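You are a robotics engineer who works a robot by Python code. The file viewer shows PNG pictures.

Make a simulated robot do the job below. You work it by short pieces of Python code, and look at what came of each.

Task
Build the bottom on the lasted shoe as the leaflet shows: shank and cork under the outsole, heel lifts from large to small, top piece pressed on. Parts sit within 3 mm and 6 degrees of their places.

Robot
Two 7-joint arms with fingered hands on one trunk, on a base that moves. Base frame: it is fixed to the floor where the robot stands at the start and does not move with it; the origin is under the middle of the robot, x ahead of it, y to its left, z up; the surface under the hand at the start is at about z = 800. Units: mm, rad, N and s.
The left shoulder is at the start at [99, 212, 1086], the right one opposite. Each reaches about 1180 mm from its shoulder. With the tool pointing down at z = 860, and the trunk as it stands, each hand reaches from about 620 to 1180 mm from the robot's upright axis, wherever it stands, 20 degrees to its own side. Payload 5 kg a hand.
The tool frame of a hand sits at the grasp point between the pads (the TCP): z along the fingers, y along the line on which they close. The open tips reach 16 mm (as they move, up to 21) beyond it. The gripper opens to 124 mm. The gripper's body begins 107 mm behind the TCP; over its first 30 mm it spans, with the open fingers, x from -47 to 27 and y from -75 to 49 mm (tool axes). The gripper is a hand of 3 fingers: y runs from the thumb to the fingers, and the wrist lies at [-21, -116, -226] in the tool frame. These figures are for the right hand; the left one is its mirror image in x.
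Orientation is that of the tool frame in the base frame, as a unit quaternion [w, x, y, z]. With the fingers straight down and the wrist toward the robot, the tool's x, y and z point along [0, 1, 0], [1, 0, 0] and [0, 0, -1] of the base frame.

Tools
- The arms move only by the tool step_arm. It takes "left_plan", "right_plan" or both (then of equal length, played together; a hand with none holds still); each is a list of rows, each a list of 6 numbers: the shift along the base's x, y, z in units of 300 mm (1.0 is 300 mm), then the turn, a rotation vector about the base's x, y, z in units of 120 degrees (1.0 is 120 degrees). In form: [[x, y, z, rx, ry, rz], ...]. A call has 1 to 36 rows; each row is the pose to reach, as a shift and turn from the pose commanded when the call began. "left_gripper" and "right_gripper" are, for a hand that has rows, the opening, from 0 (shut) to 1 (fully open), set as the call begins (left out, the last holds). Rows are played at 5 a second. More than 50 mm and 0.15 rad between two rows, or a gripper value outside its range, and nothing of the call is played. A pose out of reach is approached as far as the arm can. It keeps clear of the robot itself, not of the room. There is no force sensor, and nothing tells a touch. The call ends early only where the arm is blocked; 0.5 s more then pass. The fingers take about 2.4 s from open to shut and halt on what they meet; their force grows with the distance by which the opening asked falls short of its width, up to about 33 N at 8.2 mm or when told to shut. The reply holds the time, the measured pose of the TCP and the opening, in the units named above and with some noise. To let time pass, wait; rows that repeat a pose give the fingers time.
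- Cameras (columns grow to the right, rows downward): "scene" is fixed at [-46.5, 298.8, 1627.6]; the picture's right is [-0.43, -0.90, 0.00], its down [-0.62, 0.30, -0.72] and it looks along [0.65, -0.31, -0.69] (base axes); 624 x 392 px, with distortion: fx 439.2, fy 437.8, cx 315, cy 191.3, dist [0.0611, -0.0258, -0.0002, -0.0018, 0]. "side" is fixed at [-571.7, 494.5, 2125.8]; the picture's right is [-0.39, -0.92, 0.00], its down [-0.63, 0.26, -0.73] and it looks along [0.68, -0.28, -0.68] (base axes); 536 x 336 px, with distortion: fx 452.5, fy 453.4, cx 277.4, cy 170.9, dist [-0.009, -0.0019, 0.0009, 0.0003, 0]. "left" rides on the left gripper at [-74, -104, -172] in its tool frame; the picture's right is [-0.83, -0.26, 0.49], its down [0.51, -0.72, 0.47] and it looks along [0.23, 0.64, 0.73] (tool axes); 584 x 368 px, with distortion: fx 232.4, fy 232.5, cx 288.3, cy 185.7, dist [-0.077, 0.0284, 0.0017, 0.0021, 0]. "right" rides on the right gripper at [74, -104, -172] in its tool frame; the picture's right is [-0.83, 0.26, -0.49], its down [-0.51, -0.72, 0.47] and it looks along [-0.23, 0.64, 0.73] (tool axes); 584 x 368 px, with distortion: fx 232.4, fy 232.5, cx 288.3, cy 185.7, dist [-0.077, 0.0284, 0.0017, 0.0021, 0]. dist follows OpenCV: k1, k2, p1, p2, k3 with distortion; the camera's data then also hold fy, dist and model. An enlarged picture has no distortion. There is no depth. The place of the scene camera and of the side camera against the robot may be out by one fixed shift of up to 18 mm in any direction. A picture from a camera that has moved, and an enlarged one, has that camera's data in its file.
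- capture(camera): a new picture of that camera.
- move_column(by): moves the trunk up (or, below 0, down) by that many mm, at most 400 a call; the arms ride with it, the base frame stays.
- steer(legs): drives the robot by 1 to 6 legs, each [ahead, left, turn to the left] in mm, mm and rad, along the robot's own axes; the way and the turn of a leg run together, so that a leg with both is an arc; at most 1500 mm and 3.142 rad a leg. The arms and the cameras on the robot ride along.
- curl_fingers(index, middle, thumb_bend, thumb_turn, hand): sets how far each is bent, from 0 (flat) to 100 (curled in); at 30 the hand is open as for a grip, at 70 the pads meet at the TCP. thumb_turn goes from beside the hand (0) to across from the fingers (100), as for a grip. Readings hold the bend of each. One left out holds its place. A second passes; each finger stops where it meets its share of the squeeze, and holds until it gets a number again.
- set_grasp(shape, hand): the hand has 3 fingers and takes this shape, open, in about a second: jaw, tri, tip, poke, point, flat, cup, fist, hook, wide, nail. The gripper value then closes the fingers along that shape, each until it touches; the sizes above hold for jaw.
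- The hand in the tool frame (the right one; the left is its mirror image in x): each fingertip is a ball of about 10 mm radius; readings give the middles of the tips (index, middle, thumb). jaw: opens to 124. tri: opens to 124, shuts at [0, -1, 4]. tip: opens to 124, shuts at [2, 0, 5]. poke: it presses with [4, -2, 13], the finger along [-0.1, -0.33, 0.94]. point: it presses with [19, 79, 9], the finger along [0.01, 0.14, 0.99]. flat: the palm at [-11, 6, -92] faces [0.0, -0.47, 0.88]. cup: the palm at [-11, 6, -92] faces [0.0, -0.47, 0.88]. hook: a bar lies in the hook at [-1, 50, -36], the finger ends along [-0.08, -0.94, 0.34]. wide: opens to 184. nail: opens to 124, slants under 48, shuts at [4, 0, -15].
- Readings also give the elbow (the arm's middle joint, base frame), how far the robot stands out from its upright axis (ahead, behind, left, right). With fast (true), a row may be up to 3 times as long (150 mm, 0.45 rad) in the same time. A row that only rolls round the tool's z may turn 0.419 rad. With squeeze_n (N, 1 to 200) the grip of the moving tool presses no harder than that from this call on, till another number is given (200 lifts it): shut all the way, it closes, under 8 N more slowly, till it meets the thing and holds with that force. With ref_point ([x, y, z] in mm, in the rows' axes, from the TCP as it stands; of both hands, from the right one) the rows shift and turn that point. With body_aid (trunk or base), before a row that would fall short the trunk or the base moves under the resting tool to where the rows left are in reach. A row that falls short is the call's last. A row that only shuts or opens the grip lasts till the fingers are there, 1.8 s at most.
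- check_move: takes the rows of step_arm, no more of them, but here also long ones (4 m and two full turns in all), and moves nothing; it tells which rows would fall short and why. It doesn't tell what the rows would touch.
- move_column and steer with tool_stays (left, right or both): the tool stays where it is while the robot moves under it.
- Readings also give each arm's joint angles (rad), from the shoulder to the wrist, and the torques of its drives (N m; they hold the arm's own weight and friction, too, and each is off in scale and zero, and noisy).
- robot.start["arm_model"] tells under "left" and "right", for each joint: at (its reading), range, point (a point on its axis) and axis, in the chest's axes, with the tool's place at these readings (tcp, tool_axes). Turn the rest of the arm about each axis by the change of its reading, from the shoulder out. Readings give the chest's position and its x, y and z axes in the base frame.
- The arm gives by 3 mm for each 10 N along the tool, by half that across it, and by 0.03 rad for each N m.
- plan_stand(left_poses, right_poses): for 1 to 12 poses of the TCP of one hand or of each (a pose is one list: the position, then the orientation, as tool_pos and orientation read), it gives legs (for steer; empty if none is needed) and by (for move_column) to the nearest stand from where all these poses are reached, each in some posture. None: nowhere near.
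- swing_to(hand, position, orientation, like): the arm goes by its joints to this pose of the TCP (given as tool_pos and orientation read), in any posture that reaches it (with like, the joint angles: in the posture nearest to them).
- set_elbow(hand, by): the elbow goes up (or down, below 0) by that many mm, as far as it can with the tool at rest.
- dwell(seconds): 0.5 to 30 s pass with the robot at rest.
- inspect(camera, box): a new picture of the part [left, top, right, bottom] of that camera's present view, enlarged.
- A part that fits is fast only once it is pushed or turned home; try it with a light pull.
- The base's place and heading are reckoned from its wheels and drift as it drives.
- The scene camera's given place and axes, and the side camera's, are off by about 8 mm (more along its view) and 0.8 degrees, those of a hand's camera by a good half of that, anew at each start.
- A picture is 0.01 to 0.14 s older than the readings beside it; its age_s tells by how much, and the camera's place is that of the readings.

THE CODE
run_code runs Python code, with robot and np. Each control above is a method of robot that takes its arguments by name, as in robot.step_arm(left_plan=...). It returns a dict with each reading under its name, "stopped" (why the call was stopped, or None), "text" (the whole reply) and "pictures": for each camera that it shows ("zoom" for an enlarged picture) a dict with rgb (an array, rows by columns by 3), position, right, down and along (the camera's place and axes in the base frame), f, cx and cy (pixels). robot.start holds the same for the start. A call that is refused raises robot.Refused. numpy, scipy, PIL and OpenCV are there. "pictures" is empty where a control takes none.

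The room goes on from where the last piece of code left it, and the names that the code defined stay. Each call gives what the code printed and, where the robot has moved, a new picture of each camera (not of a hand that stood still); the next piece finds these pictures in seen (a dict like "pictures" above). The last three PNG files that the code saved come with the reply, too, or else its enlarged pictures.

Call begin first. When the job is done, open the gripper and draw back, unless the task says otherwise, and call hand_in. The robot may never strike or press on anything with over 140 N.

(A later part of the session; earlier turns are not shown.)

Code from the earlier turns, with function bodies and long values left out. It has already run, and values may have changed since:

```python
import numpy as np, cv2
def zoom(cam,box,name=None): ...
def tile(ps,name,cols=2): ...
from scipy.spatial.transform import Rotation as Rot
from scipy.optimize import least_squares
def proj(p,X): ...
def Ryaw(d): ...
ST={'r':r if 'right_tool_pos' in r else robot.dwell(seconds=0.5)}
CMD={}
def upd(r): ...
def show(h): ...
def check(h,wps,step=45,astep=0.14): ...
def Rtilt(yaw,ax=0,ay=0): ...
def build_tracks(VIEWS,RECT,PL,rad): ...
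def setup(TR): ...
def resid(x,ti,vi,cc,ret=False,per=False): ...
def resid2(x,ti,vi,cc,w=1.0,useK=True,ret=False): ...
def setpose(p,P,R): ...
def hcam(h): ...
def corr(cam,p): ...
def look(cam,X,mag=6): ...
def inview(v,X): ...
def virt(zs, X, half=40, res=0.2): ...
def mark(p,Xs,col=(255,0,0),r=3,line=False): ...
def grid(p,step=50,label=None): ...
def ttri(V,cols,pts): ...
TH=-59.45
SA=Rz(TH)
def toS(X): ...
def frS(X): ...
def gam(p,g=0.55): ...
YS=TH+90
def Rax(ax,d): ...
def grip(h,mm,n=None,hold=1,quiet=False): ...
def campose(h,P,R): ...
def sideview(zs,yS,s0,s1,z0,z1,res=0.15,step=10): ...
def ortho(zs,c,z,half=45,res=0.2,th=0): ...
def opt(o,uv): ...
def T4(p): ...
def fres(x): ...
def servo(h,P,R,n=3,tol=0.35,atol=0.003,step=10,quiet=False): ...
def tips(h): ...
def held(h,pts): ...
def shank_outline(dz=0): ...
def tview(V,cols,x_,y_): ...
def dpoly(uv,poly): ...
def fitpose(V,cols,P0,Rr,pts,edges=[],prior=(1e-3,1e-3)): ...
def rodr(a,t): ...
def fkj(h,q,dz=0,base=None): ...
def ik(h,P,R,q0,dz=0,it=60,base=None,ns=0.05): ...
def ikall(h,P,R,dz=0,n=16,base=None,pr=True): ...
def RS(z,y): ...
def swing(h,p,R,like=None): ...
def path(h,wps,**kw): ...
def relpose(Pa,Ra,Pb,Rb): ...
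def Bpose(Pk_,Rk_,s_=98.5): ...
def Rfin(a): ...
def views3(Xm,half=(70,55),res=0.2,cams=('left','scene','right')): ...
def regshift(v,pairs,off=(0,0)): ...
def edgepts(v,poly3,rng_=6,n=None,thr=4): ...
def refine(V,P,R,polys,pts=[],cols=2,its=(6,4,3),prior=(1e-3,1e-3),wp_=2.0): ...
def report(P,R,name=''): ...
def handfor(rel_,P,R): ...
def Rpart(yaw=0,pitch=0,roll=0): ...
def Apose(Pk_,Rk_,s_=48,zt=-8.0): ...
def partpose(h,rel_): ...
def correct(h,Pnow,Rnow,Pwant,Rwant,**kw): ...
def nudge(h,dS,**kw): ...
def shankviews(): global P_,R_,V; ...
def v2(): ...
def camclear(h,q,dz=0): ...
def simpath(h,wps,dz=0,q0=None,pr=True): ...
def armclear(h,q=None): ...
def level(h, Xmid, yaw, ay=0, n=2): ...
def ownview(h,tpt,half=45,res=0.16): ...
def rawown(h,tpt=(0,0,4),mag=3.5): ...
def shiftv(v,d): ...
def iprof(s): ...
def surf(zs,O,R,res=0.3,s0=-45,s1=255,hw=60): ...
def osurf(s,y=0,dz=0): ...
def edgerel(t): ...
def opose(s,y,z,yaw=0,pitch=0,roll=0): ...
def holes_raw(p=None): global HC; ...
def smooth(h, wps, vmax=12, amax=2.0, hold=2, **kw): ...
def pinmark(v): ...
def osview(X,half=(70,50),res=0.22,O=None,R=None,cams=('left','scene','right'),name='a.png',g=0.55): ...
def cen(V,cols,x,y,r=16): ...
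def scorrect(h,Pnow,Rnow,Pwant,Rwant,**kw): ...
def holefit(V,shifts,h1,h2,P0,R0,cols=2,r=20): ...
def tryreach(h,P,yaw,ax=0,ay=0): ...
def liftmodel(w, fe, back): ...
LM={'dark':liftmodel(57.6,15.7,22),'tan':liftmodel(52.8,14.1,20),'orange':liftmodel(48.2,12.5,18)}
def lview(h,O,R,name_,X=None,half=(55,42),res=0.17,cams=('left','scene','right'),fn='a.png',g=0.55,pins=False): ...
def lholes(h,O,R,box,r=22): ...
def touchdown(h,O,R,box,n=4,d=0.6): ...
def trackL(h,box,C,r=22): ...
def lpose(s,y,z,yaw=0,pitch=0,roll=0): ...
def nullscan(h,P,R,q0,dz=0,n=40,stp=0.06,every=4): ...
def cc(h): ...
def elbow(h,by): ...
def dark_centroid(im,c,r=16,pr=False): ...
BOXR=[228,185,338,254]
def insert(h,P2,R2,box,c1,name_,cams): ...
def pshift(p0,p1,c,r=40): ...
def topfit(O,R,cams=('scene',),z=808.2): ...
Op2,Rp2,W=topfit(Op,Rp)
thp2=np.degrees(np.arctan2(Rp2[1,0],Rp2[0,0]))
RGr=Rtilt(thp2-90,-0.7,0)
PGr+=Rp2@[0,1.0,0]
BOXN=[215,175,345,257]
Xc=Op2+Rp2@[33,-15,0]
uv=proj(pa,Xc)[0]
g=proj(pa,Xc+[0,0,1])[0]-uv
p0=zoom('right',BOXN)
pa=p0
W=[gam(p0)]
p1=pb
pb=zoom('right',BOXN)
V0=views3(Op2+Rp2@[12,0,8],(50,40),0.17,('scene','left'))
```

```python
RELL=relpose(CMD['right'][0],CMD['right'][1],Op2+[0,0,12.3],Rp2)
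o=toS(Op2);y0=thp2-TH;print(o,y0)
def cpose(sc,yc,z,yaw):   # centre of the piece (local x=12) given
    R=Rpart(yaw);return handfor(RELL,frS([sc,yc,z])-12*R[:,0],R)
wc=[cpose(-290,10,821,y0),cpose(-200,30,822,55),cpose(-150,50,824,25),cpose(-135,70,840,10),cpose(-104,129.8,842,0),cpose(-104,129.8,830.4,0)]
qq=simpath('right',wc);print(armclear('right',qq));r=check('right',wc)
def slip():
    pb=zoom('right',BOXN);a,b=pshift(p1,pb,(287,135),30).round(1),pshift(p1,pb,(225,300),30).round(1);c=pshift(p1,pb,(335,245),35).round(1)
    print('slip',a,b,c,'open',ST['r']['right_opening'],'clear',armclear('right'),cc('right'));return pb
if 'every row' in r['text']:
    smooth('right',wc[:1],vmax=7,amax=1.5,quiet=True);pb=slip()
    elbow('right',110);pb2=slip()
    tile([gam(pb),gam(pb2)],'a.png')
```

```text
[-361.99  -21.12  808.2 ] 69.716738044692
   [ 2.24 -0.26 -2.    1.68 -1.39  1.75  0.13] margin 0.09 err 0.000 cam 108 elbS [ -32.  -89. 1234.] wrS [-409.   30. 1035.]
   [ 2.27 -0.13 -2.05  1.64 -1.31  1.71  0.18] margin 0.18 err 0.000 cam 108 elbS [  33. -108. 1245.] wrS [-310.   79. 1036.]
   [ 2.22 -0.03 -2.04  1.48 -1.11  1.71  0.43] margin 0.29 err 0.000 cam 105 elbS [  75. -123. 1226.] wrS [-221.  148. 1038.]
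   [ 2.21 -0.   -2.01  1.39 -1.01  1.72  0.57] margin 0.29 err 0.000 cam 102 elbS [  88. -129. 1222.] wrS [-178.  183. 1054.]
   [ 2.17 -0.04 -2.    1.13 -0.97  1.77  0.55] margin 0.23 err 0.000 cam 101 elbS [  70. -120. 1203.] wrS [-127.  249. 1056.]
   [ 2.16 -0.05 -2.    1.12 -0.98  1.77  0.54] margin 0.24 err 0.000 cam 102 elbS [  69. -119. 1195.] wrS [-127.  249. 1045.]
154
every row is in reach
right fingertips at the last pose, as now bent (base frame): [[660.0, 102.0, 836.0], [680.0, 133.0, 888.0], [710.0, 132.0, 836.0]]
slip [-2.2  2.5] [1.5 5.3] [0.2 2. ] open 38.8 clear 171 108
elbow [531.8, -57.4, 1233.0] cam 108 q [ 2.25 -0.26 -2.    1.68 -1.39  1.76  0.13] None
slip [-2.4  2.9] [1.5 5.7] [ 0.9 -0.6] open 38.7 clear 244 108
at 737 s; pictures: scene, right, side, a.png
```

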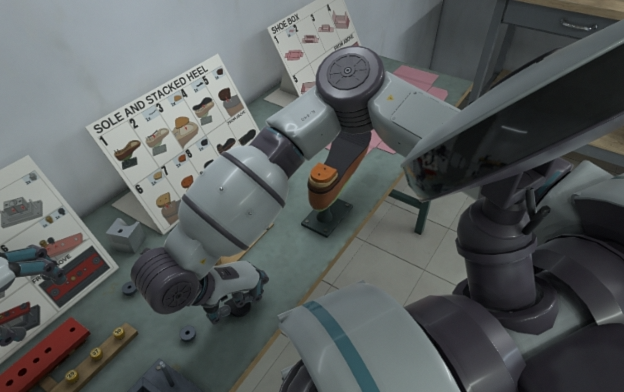

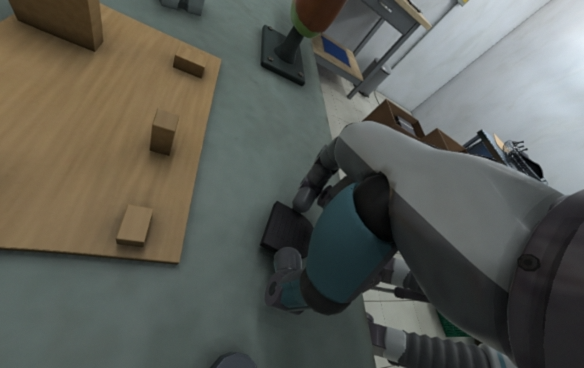

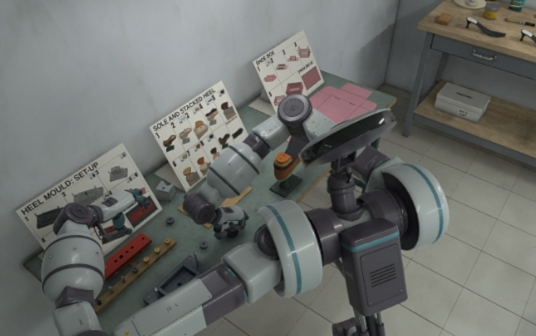

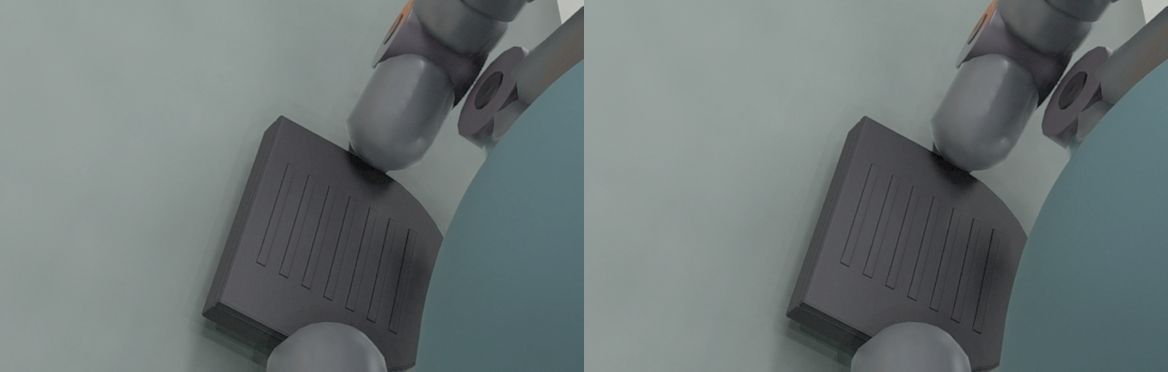

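```python
W=[]
for w in wc[1:5]:
    smooth('right',[w],vmax=8,amax=1.5,quiet=True);pb=slip();W.append(gam(pb))
    if ST['r']['right_opening']<36 or armclear('right')<125: break
show('right')
tile(W,'a.png')
```

```text
slip [-0.6  1.7] [0.4 0.6] [-0.1 -1.1] open 38.7 clear 145 107
slip [-0.7  1.8] [ 1.6 -2.9] [-1.   1.4] open 38.7 clear 141 103
slip [-0.8  1.9] [ 2.9 -7. ] [-1.4  2.5] open 38.7 clear 140 98
slip [-2.3  5.7] [ 4.7 -1.3] [ 1.2 -1.9] open 37.8 clear 142 99
right pos [682.6 119.1 831.2] yaw -149.2 z [-0.01 -0.01 -1.  ] open 37.8 err [-0.63 -0.53 -0.9 ] q [ 2.08 -0.01 -1.84  1.13 -1.12  1.86  0.6 ] elb [559.4, -174.9, 1164.9] stop None
at 752 s; pictures: scene, right, side, a.png
```

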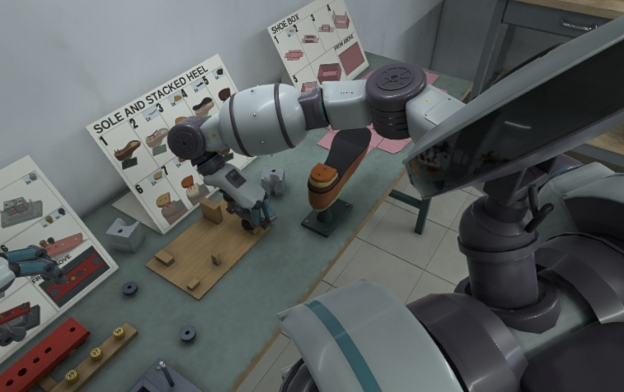

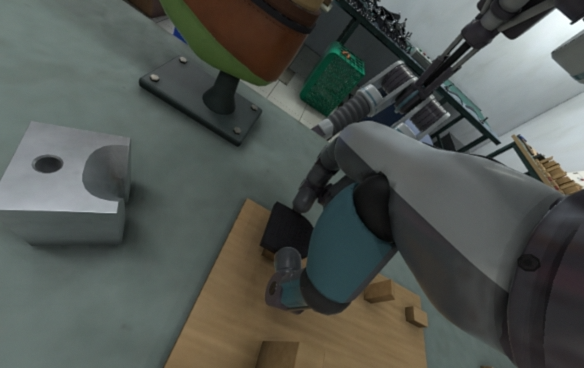

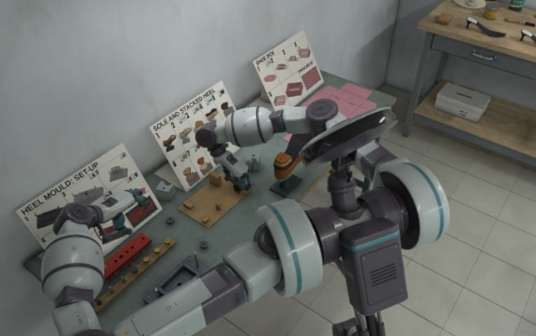

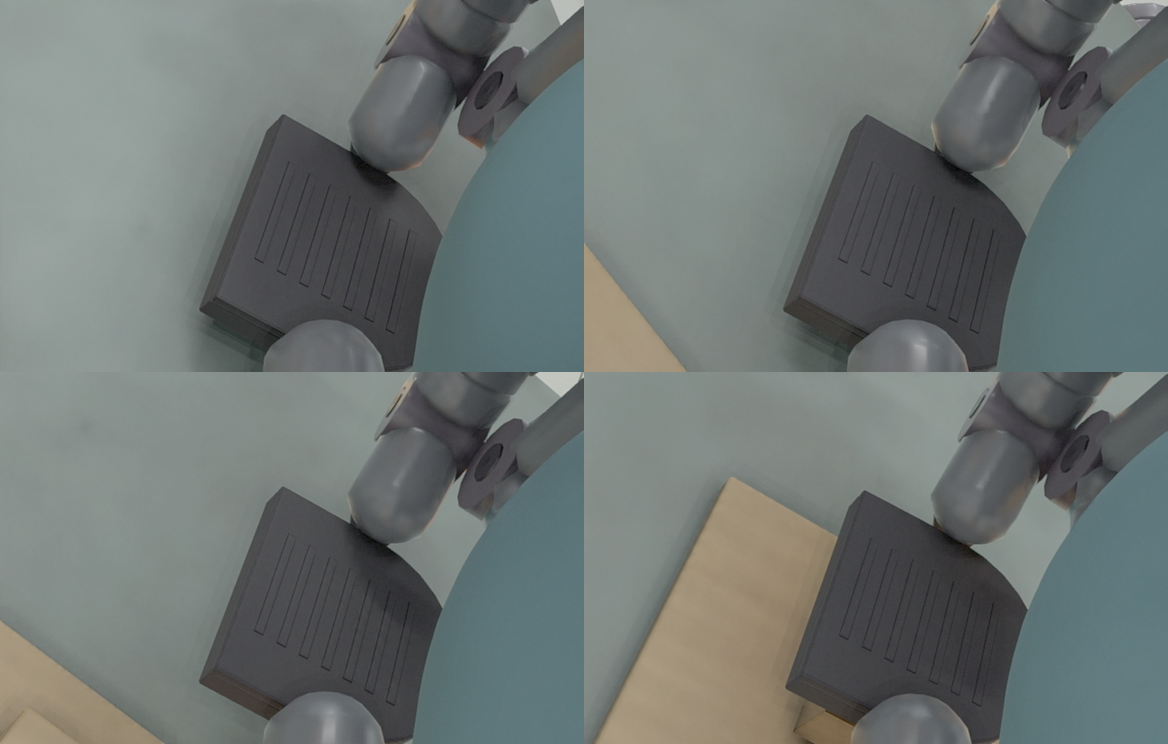

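```python
smooth('right',[cpose(-104,129.8,831.0,0)],vmax=3,amax=1,hold=3);slip()
Ob=frS([-116,129.8,830.4])
BLK=np.array([frS([a,b,823]) for a,b in [(-114.9,113.7),(-93.3,113.7),(-93.3,145.8),(-114.9,145.8),(-114.9,113.7)]])
V=views3(Ob+SA@[12,0,-6],(55,45),0.18)
tile([mark(mark(gam(v),Ob+LM['top']@SA.T,line=True),BLK,(0,255,0),line=True) for v in V],'a.png')
```

```text
right pos [683.1 119.3 821.4] yaw -149.2 z [-0.01 -0.01 -1.  ] open 38.1 err [-0.13 -0.33  0.3 ] q [ 2.06 -0.01 -1.85  1.12 -1.13  1.86  0.6 ] elb [560.0, -170.3, 1158.3] stop None
slip [-1.2  3.6] [ 1.8 -3.8] [-1.9  3.8] open 38.1 clear 135 99
at 754 s; pictures: scene, right, side, a.png
```

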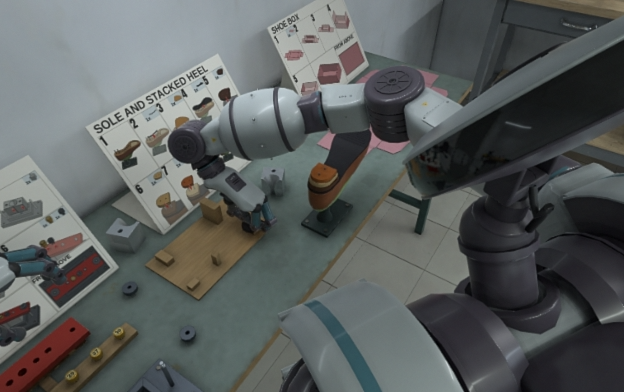

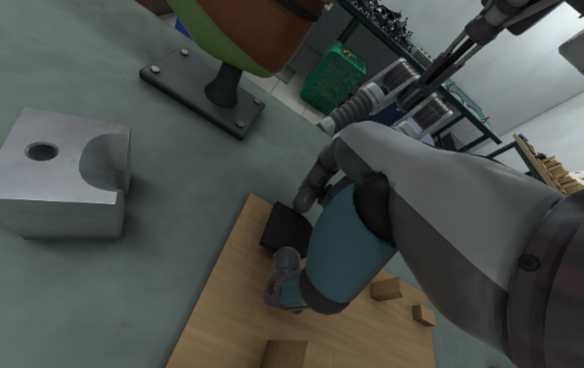

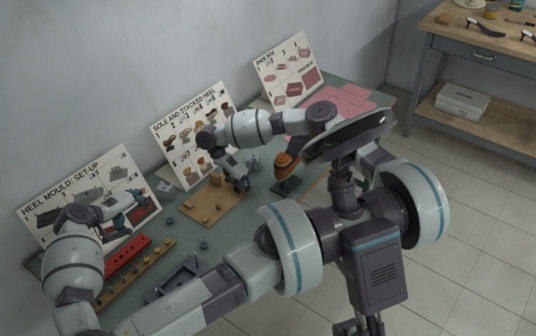

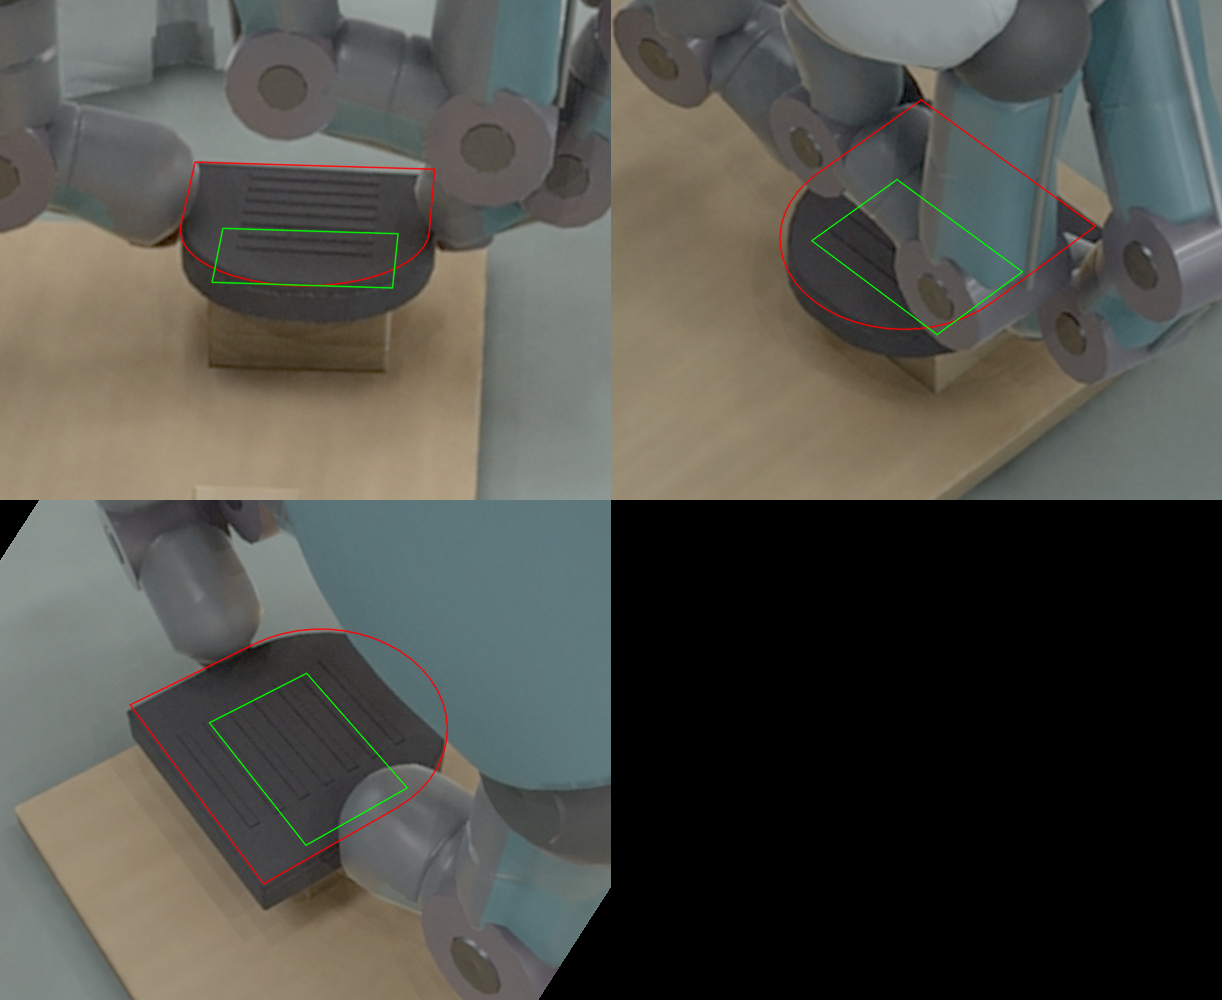

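```python
grip('right',46,n=200,hold=2,quiet=True);grip('right',54,hold=2)
smooth('right',[(CMD['right'][0]+[0,0,50],None)],vmax=10,amax=3,quiet=True)
smooth('right',[(frS([-104,125,1010]),None)],vmax=25,amax=6,quiet=True)
upd(robot.set_grasp(shape='jaw',hand='right'));grip('right',60)
Ob2,Rb2,W=topfit(Ob,SA);print(toS(Ob2));tile(W,'b.png')
thb=np.degrees(np.arctan2(Rb2[1,0],Rb2[0,0]))
RGr=Rtilt(thb+90,0,0);Xm=Ob2+Rb2@[14,0,0]
wr_=[(frS([-104,125,1020]),Ryaw(-60)),(Xm+[0,0,180],RGr),(Xm+[0,0,50],RGr),(Xm+[0,0,0],RGr)]
qq=simpath('right',wr_);print(armclear('right',qq));r=check('right',wr_[:1])
if 'every row' in r['text']:
    smooth('right',wr_[:1],vmax=30,amax=7,quiet=True);r=check('right',wr_[1:])
    if 'every row' in r['text']:
        smooth('right',wr_[1:2],vmax=30,amax=7);print(armclear('right'))
```

```text
opening 53.8 tips [[2.7, 36.9, -10.0], [-13.2, -4.4, -57.8], [0.9, -36.5, -11.4]] bend [58.0, 93.0, 42.0, 100.0] None
opening 59.3 tips [[7.6, 39.0, 4.5], [-14.7, 39.2, 4.3], [0.5, -40.9, 3.6]] bend [51.0, 51.0, 51.0, 100.0] None
top at [677.02 127.8  830.4 ] th -58.6 res 0.56 45
[-115.69  128.8   830.4 ]
   [ 2.58  0.05 -1.97  1.68 -1.49  1.72 -0.61] margin 0.09 err 0.000 cam 104 elbS [  87. -178. 1393.] wrS [-220.  105. 1245.]
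   [ 2.29  0.47 -1.67  1.96 -1.99  1.14 -2.07] margin 0.33 err 0.000 cam 108 elbS [ 256. -275. 1264.] wrS [ -79.   13. 1236.]
   [ 2.11  0.46 -1.74  1.95 -2.23  1.07 -2.  ] margin 0.55 err 0.000 cam 108 elbS [ 257. -266. 1179.] wrS [ -79.   13. 1106.]
   [ 2.04  0.45 -1.78  1.92 -2.31  1.04 -1.98] margin 0.55 err 0.000 cam 108 elbS [ 254. -264. 1148.] wrS [ -79.   13. 1056.]
96
every row is in reach
right fingertips at the last pose, as now bent (base frame): [[706.0, 86.0, 1015.0], [686.0, 74.0, 1015.0], [659.0, 151.0, 1016.0]]
every row is in reach
right fingertips at the last pose, as now bent (base frame): [[713.0, 143.0, 825.0], [725.0, 123.0, 825.0], [649.0, 94.0, 826.0]]
right pos [ 685.8  116.4 1011.3] yaw 31.2 z [ 0.   -0.01 -1.  ] open 59.2 err [1.5  0.56 0.9 ] q [ 2.53  0.42 -1.95  1.96 -1.9   0.92 -1.96] elb [495.4, -373.9, 1362.1] stop None
267
at 772 s; pictures: scene, right, side, b.png
```

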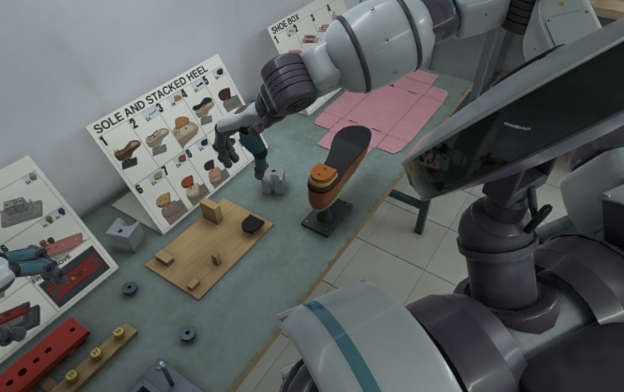

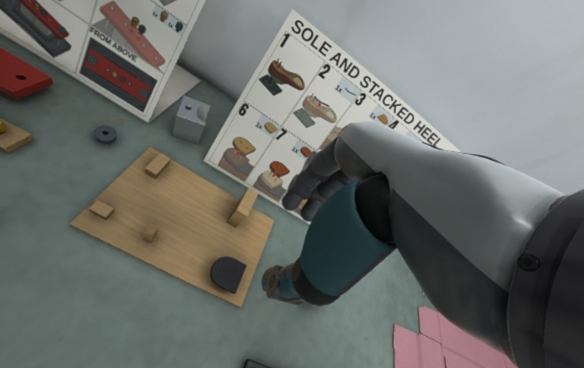

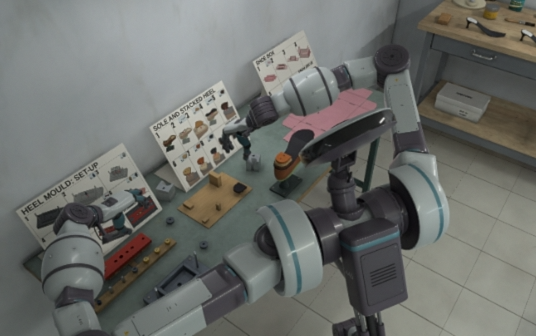

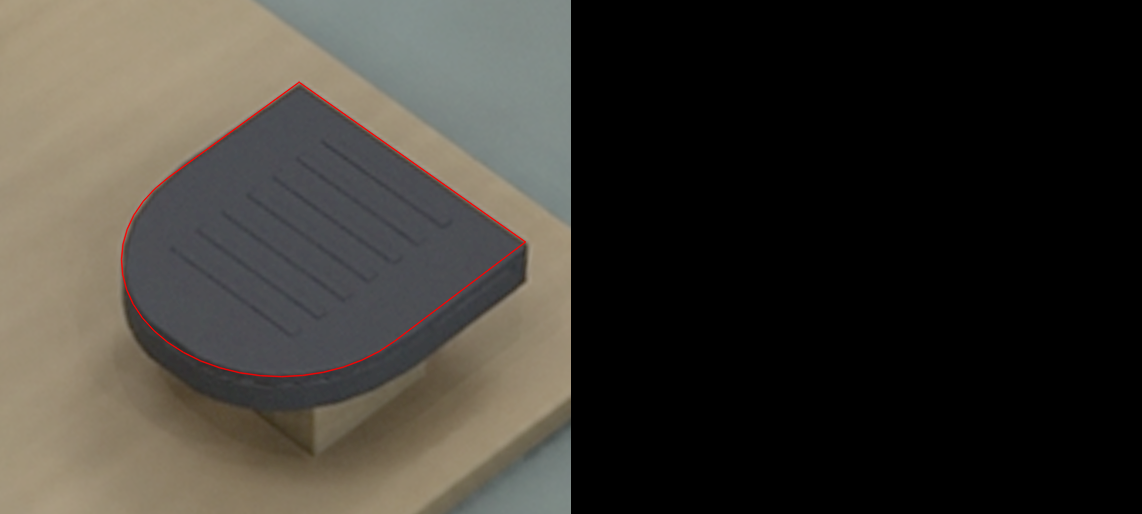

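```python
PGr=np.r_[(Xm+RGr[:,1]*0.9)[:2],832.3]
smooth('right',[(PGr+[0,0,70],RGr)],vmax=20,amax=5);print(armclear('right'))
elbow('right',70);print(armclear('right'))
smooth('right',[(PGr+[0,0,25],RGr)],vmax=10,amax=3,quiet=True);print(armclear('right'),ST['r']['right_elbow'])
if armclear('right')<150: elbow('right',40)
if armclear('right')>130:
    smooth('right',[(PGr,RGr)],vmax=4,amax=1.5,hold=3);print(armclear('right'))
print(((tips('right')-Ob2)@Rb2).round(1))
V=lview('right',Ob2,Rb2,'top',half=(55,42),res=0.17,g=0.55)
```

```text
right pos [684.1 116.7 901.2] yaw 31.0 z [ 0.   -0.01 -1.  ] open 59.2 err [-0.97  0.39 -1.1 ] q [ 2.38  0.39 -2.02  1.95 -2.13  0.88 -1.84] elb [521.6, -363.4, 1296.1] stop None
166
elbow [512.4, -323.5, 1367.8] cam 108 q [ 2.56  0.3  -2.22  1.95 -2.11  0.7  -1.69] None
166
131 [526.5, -333.6, 1315.3]
elbow [521.4, -309.6, 1351.1] cam 108 q [ 2.5   0.26 -2.27  1.93 -2.23  0.67 -1.59] None
[[  6.5  40.2  23.3]
 [ 28.8  40.3  23.4]
 [ 13.2 -39.7  24.2]]
at 779 s; pictures: scene, right, side, a.png
```

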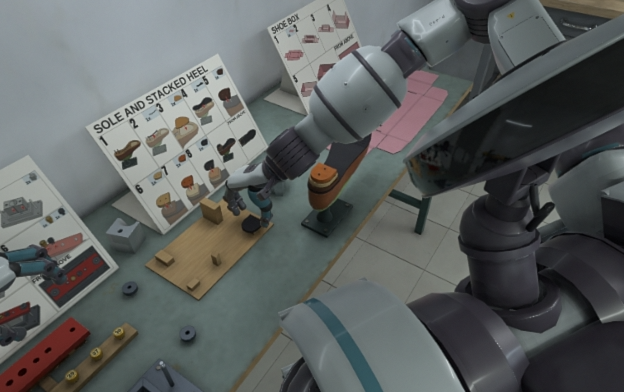

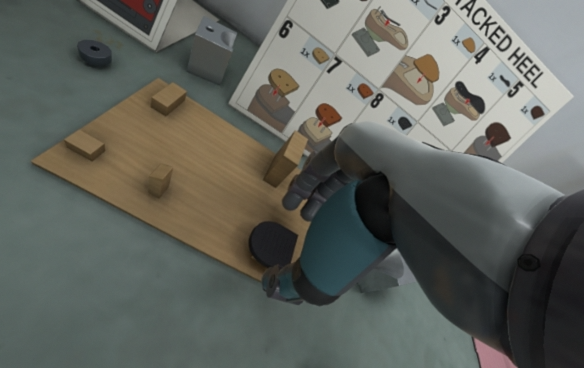

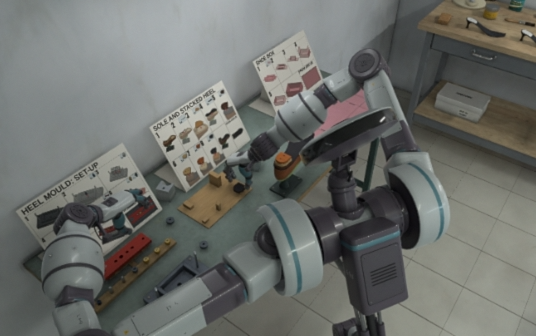

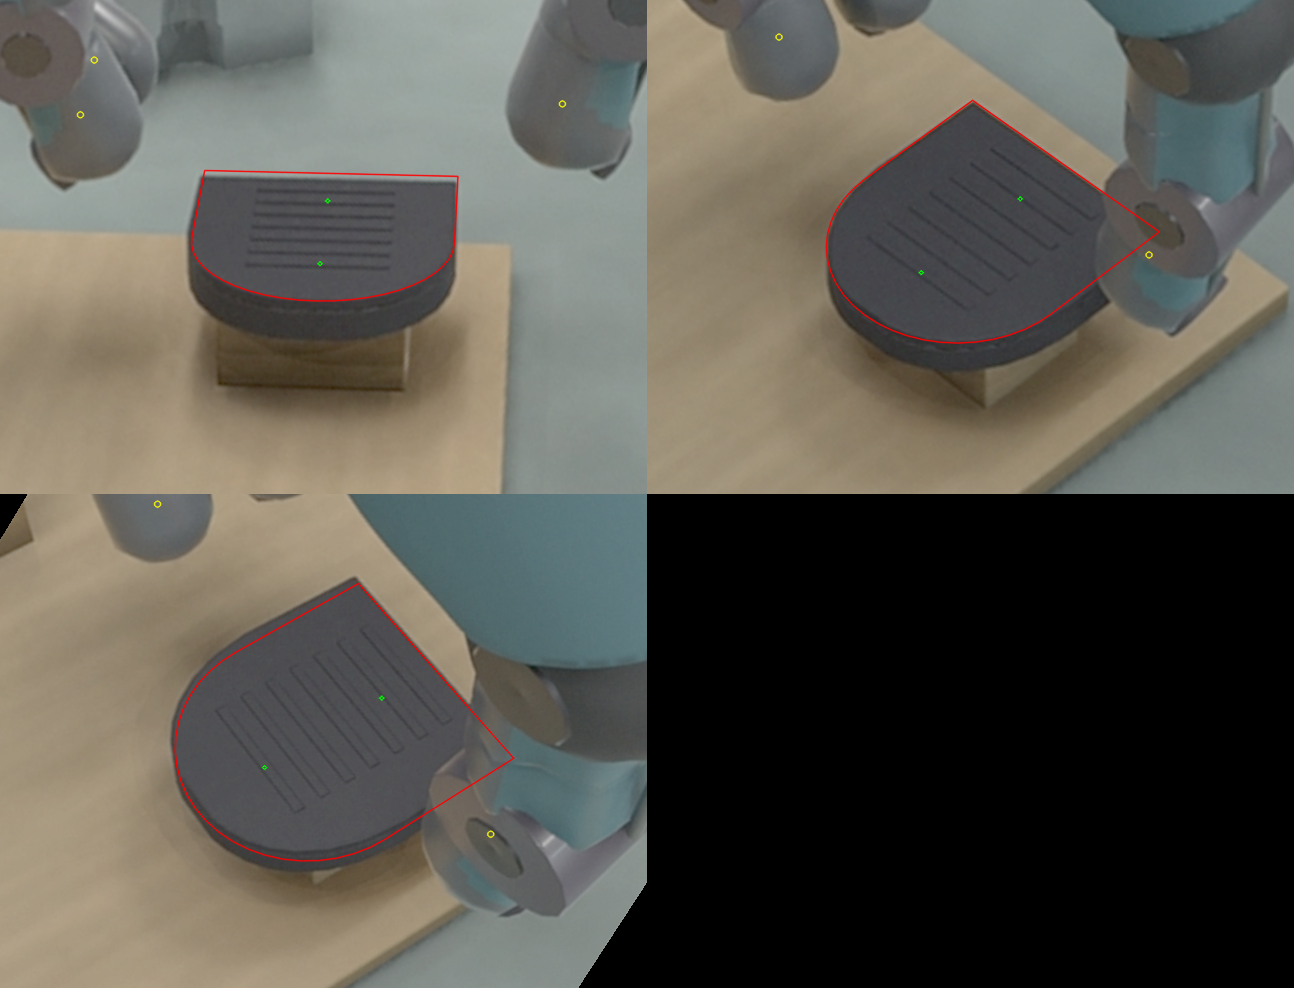

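```python
smooth('right',[(PGr+RGr[:,1]*0.4,RGr)],vmax=4,amax=1.5,hold=3);print(armclear('right'))
print(((tips('right')-Ob2)@Rb2).round(1))
pa=corr('right',zoom('right',BOXR))
grip('right',0,n=8,hold=9)
p0=corr('right',zoom('right',BOXR))
UV=[proj(pa,Ob2+Rb2@x)[0] for x in ([-10,8,0],[0,-8,0])];print(np.round(UV),[pshift(pa,p0,u,35).round(1) for u in UV])
RELL=relpose(CMD['right'][0],CMD['right'][1],Ob2,Rb2)
smooth('right',[(CMD['right'][0]+[0,0,12],None)],vmax=2.5,amax=1,hold=3)
p1=zoom('right',BOXR);print([pshift(p0,p1,u,35).round(1) for u in UV])
tile([gam(pa),gam(p0),gam(p1)],'b.png')
V=lview('right',Ob2+[0,0,12],Rb2,'top',half=(55,42),res=0.17,g=0.55,cams=('left','scene'))
```

```text
right pos [683.7 115.6 832.1] yaw 31.2 z [-0.  0. -1.] open 59.2 err [-1.71 -0.92 -0.2 ] q [ 2.43  0.29 -2.23  1.92 -2.27  0.72 -1.61] elb [531.7, -321.5, 1309.8] stop None
110
[[  6.4  38.4  -2.8]
 [ 28.7  38.5  -2.7]
 [ 13.3 -41.5  -1.9]]
opening 40.7 tips [[8.3, 27.7, 5.2], [-16.5, 30.3, 4.5], [0.2, -32.9, 3.9]] bend [58.0, 57.0, 57.0, 100.0] None
[[221. 169.]
 [242. 273.]] [array([-0.5,  8.2]), array([ 3.9, -2.4])]
right pos [685.  115.5 844.5] yaw 31.1 z [-0.  0. -1.] open 40.7 err [-0.41 -1.02  0.2 ] q [ 2.45  0.29 -2.22  1.93 -2.24  0.72 -1.63] elb [530.3, -320.8, 1321.1] stop None
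[array([0.3, 0. ]), array([-0., -0.])]
at 787 s; pictures: scene, right, side, b.png, a.png
```

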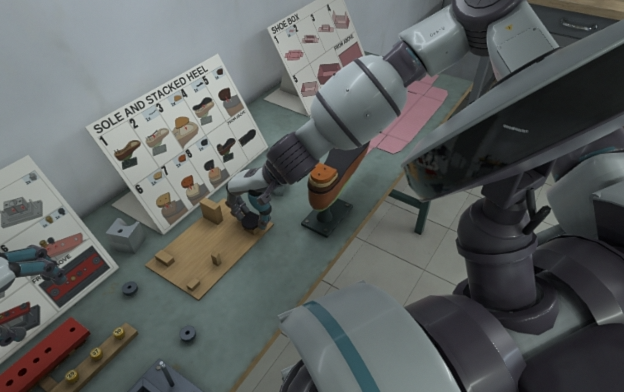

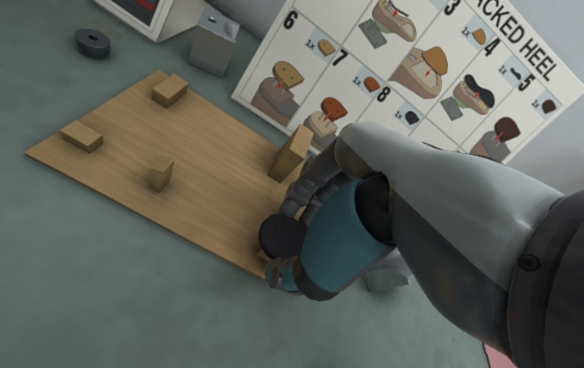

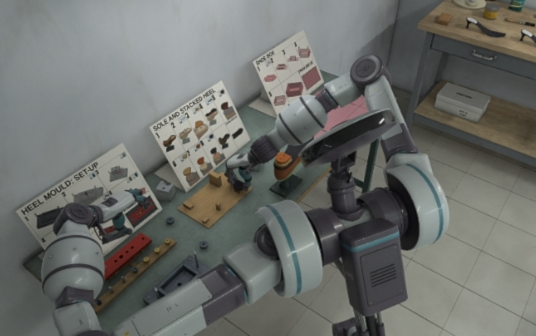

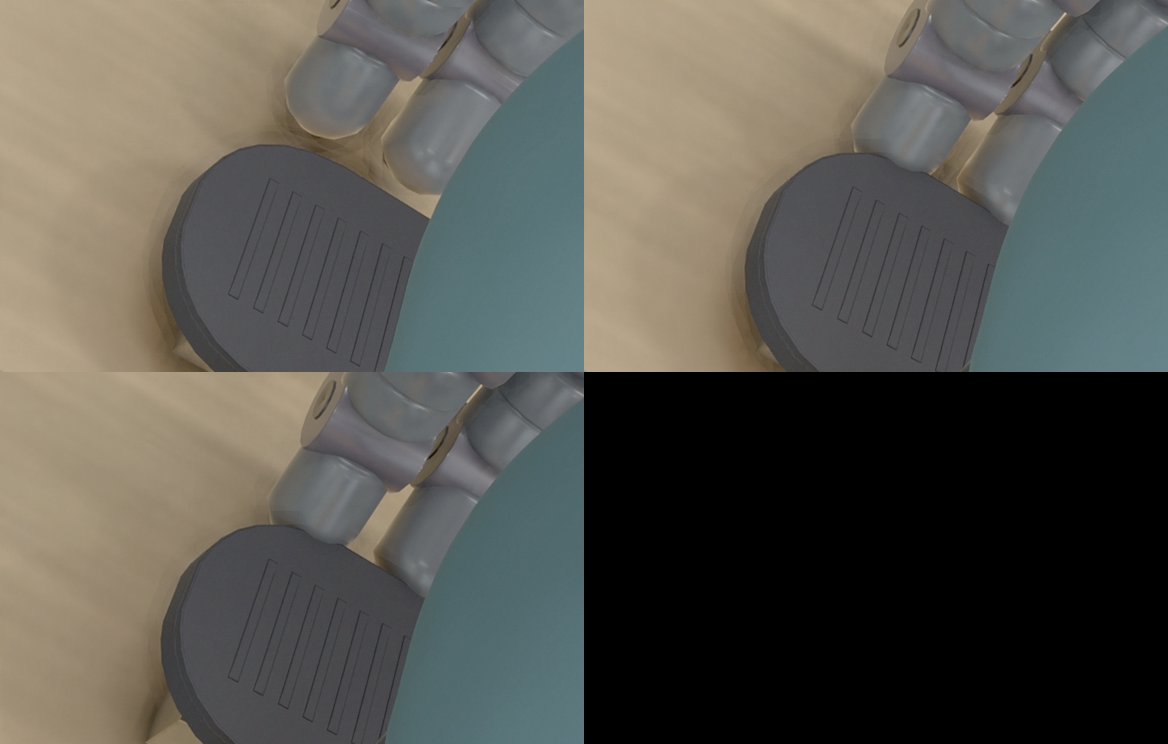

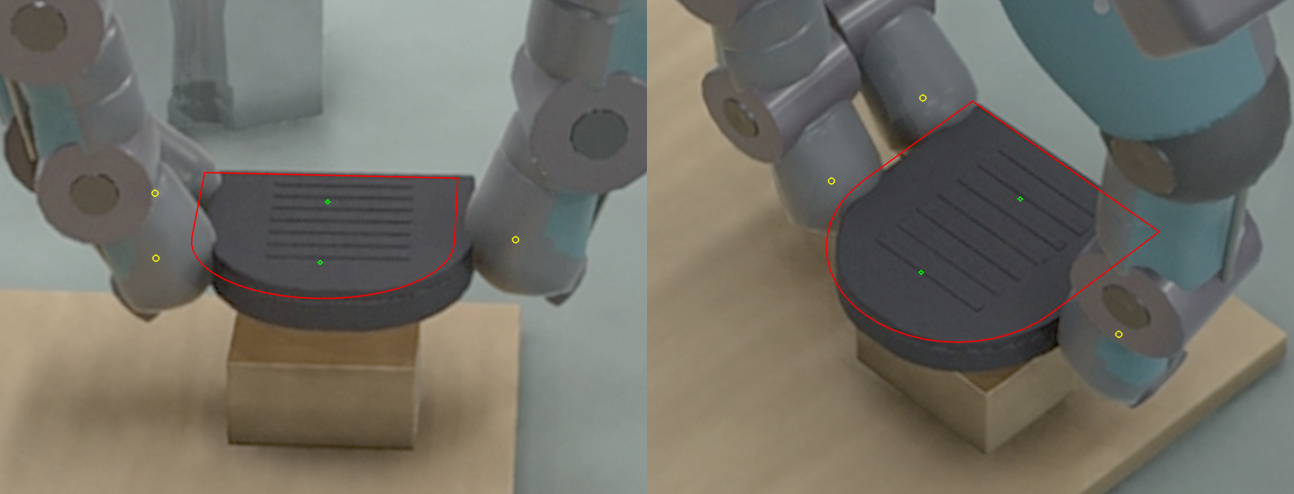

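```python
RELL=relpose(CMD['right'][0]-[0,0,12],CMD['right'][1],Ob2+Rb2@[0.3,-2.2,0.2],Rb2)
Rv=Rtilt(YS,0,58);Pv=frS([-230,110,1040])
PL2=(frS([-450,230,990]),Rtilt(TH+8,-38,0))
c=campose('left',*PL2);print(toS(c['position']),proj(c,[Pv]))
wr_=[(frS([-120,125,1000]),Ryaw(YS)),(Pv,Rv)]
qq=simpath('right',wr_);print(armclear('right',qq));r=check('right',wr_);simpath('left',[PL2]);r2=check('left',[PL2])
def slip():
    pb=zoom('right',BOXR);print('slip',[pshift(p1,pb,u,35).round(1) for u in ((225,190),(265,250))],'open',ST['r']['right_opening'],'clear',armclear('right'),cc('right'));return pb
if 'every row' in r['text'] and 'every row' in r2['text']:
    smooth('right',wr_[:1],vmax=13,amax=2.5,quiet=True);slip()
    smooth('right',wr_[1:],vmax=14,amax=2.5);slip()
    smooth('left',[PL2],vmax=25,amax=6,hold=3)
    O_,R_=partpose('right',RELL)
    v=views3(O_+R_@[11,0,-7.4],(42,40),0.1,('left',))[0]
    tile([gam(v,0.45),mark(mark(gam(v,0.45),O_+(LM['top']-[0,0,7.4])@R_.T,line=True),[O_-7.4*R_[:,2],O_+R_@[24,0,-7.4]],(0,255,0))],'a.png')
```

```text
[-619.29  131.67 1058.44] [[358.03 100.22]]
   [ 2.33  0.44 -1.72  1.98 -2.    1.12 -1.99] margin 0.53 err 0.000 cam 108 elbS [ 245. -266. 1277.] wrS [ -99.    9. 1225.]
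   [ 1.88  0.58 -1.4   1.99 -1.75  0.55 -1.91] margin 0.52 err 0.000 cam 108 elbS [ 281. -320. 1096.] wrS [ -27.   -6. 1141.]
160
every row is in reach
right fingertips at the last pose, as now bent (base frame): [[622.0, 238.0, 1044.0], [631.0, 227.0, 1024.0], [572.0, 203.0, 1038.0]]
   [ 2.44  1.77 -2.04  1.89  2.78 -0.75 -1.46] margin 0.09 err 0.000 cam 105 elbS [-928. -145. 1151.] wrS [-681.  219. 1096.]
every row is in reach
left fingertips at the last pose, as now bent (base frame): [[612.0, 431.0, 1014.0], [630.0, 447.0, 1013.0], [571.0, 496.0, 956.0]]
slip [array([-3.8, -1.4]), array([nan, nan])] open 38.5 clear 263 108
right pos [ 601.8  217.2 1039.9] yaw 30.5 z [-0.43  0.73 -0.53] open 39.4 err [-0.92  0.52 -0.1 ] q [ 2.22  0.56 -1.81  1.99 -1.68  0.24 -1.79] elb [501.9, -438.2, 1232.3] stop None
slip [array([12.6, -5.9]), array([ 0.8, -9.6])] open 39.4 clear 162 108
left pos [593.8 467.9 989.6] yaw -51.2 z [ 0.38 -0.48 -0.79] open 72.7 err [-0.44  0.76 -0.4 ] q [ 2.26  1.75 -1.9   1.89  2.84 -0.74 -1.52] elb [31.1, 687.4, 1167.7] stop None
at 799 s; pictures: scene, right, left, side, a.png
```

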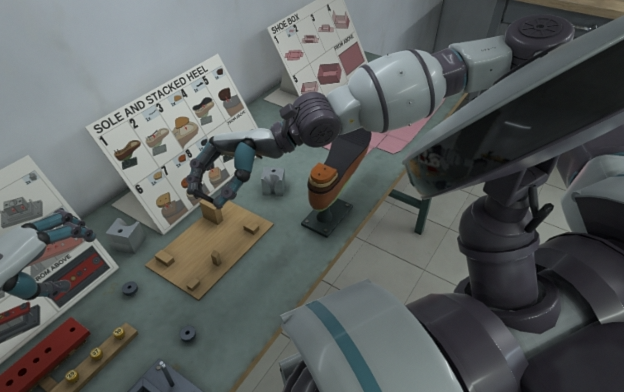

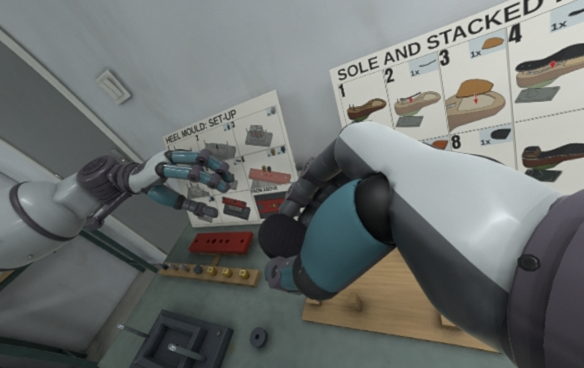

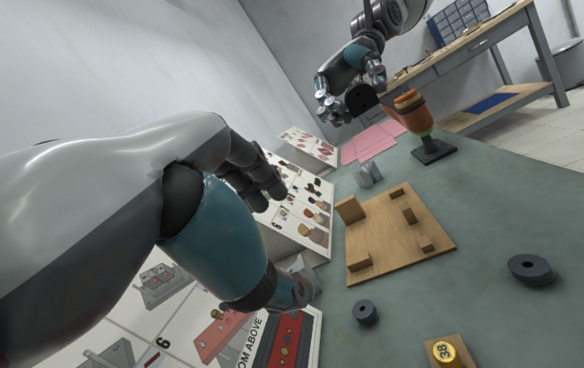

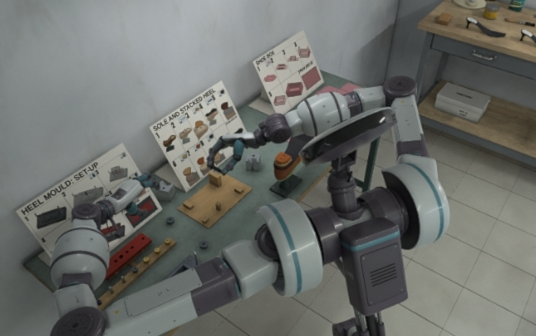

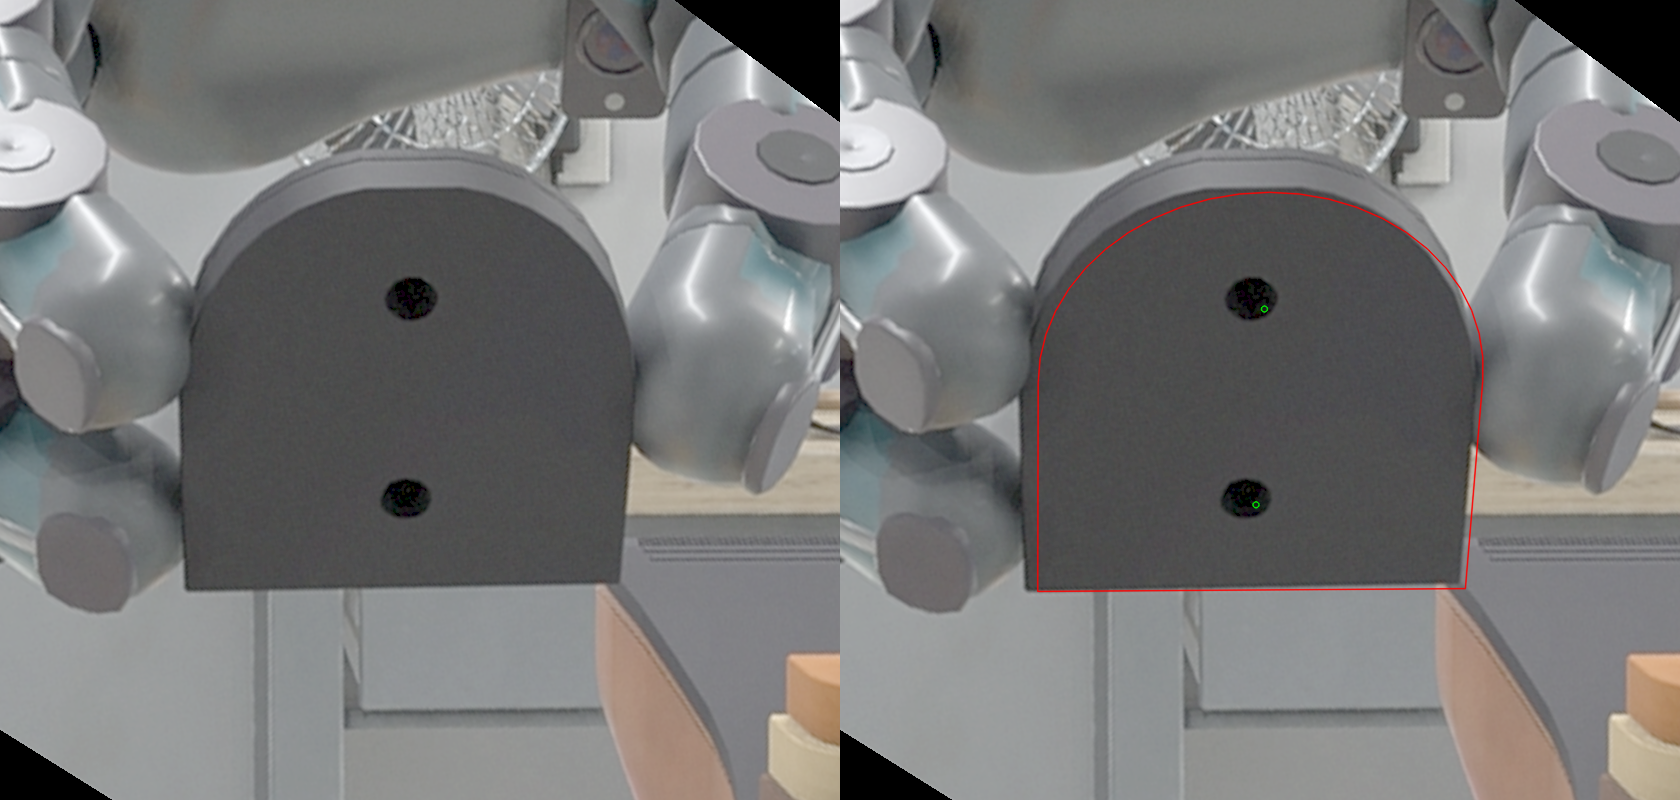

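```python
def f_(x):
    P=O_+x[:3];R=Rot.from_rotvec(x[3:6]/100).as_matrix()@R_;fe,w,bk=x[6:]
    m=np.array([[0,0,-7.4],[24,0,-7.4],[24+fe,w/2,-7.4],[24+fe,-w/2,-7.4]])
    r=(proj(v,P+m@R.T)-[[411.5,298.5],[406,498],[186,590],[620,583]]).ravel()
    return np.r_[r,proj(v,P+R@[-bk,0,-7.4])[0,1]-187,x[:3]*0.3,x[3:6]*0.3]
s=least_squares(f_,np.r_[np.zeros(6),11,44.4,13.5]);print(s.x.round(2),s.fun[:9].round(1))
FE,WT,BK=s.x[6:];LM['top']=liftmodel(WT,FE,BK)
wc=[lpose(-170,90,1030,0),lpose(0,0,1015,0),lpose(0,0,1001,0)]
simpath('right',wc);r=check('right',wc)
if 'every row' in r['text']:
    smooth('right',wc[:2],vmax=14,amax=2.5,quiet=True);smooth('right',wc[2:],vmax=4,amax=1.5,hold=3);pb=slip()
    OBS=(frS([-25,215,985]),Rtilt(TH-22,-22,0))
    wl=[(frS([-250,205,1030]),Rtilt(TH-10,-20,0)),OBS]
    r=check('left',wl)
    if 'every row' in r['text']: smooth('left',wl,vmax=35,amax=8,hold=3);print(cc('left'))
    O_=frS([0,0,1001])
    V=lview(None,O_,SA,'top',X=frS([11,0,986]),half=(42,38),res=0.13,pins=True,g=0.55,cams=('left','scene','right'))
    tile([gam(p1),gam(pb)],'b.png')
```

```text
[ 0.81  1.15  0.87  1.16  1.82 -0.33 11.23 44.91 12.73] [-0.   0.1  0.1 -0.1 -0.  -0.  -0.   0.   0. ]
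   [ 2.34  0.42 -1.67  2.05 -1.98  1.2  -1.91] margin 0.46 err 0.000 cam 108 elbS [ 237. -260. 1293.] wrS [-135.  -22. 1257.]
   [ 2.23  0.85 -1.58  2.22 -1.96  1.17 -2.21] margin 0.30 err 0.000 cam 108 elbS [ 337. -436. 1231.] wrS [  35. -112. 1242.]
   [ 2.2   0.85 -1.58  2.22 -1.99  1.16 -2.2 ] margin 0.29 err 0.000 cam 108 elbS [ 338. -436. 1221.] wrS [  35. -112. 1228.]
every row is in reach
right fingertips at the last pose, as now bent (base frame): [[654.0, -26.0, 998.0], [667.0, -46.0, 998.0], [605.0, -63.0, 999.0]]
right pos [ 634.8  -48.2 1002. ] yaw 30.3 z [ 0.    0.01 -1.  ] open 39.8 err [-0.08 -0.88 -0.7 ] q [ 2.57  0.8  -2.    2.22 -1.95  0.92 -2.08] elb [405.7, -530.0, 1331.3] stop None
slip [array([-2.9,  3.1]), array([-1.1,  2.6])] open 39.8 clear 271 108
every row is in reach
left fingertips at the last pose, as now bent (base frame): [[795.0, 48.0, 997.0], [819.0, 53.0, 997.0], [790.0, 137.0, 962.0]]
left pos [796.6  93.7 983.6] yaw -81.4 z [ 0.06 -0.37 -0.93] open 72.7 err [-0.75  0.19 -1.4 ] q [ 2.13  0.83 -1.68  1.53  2.48 -0.81 -1.14] elb [429.0, 541.3, 1193.3] stop None
107
at 814 s; pictures: scene, right, left, side, a.png, b.png
```

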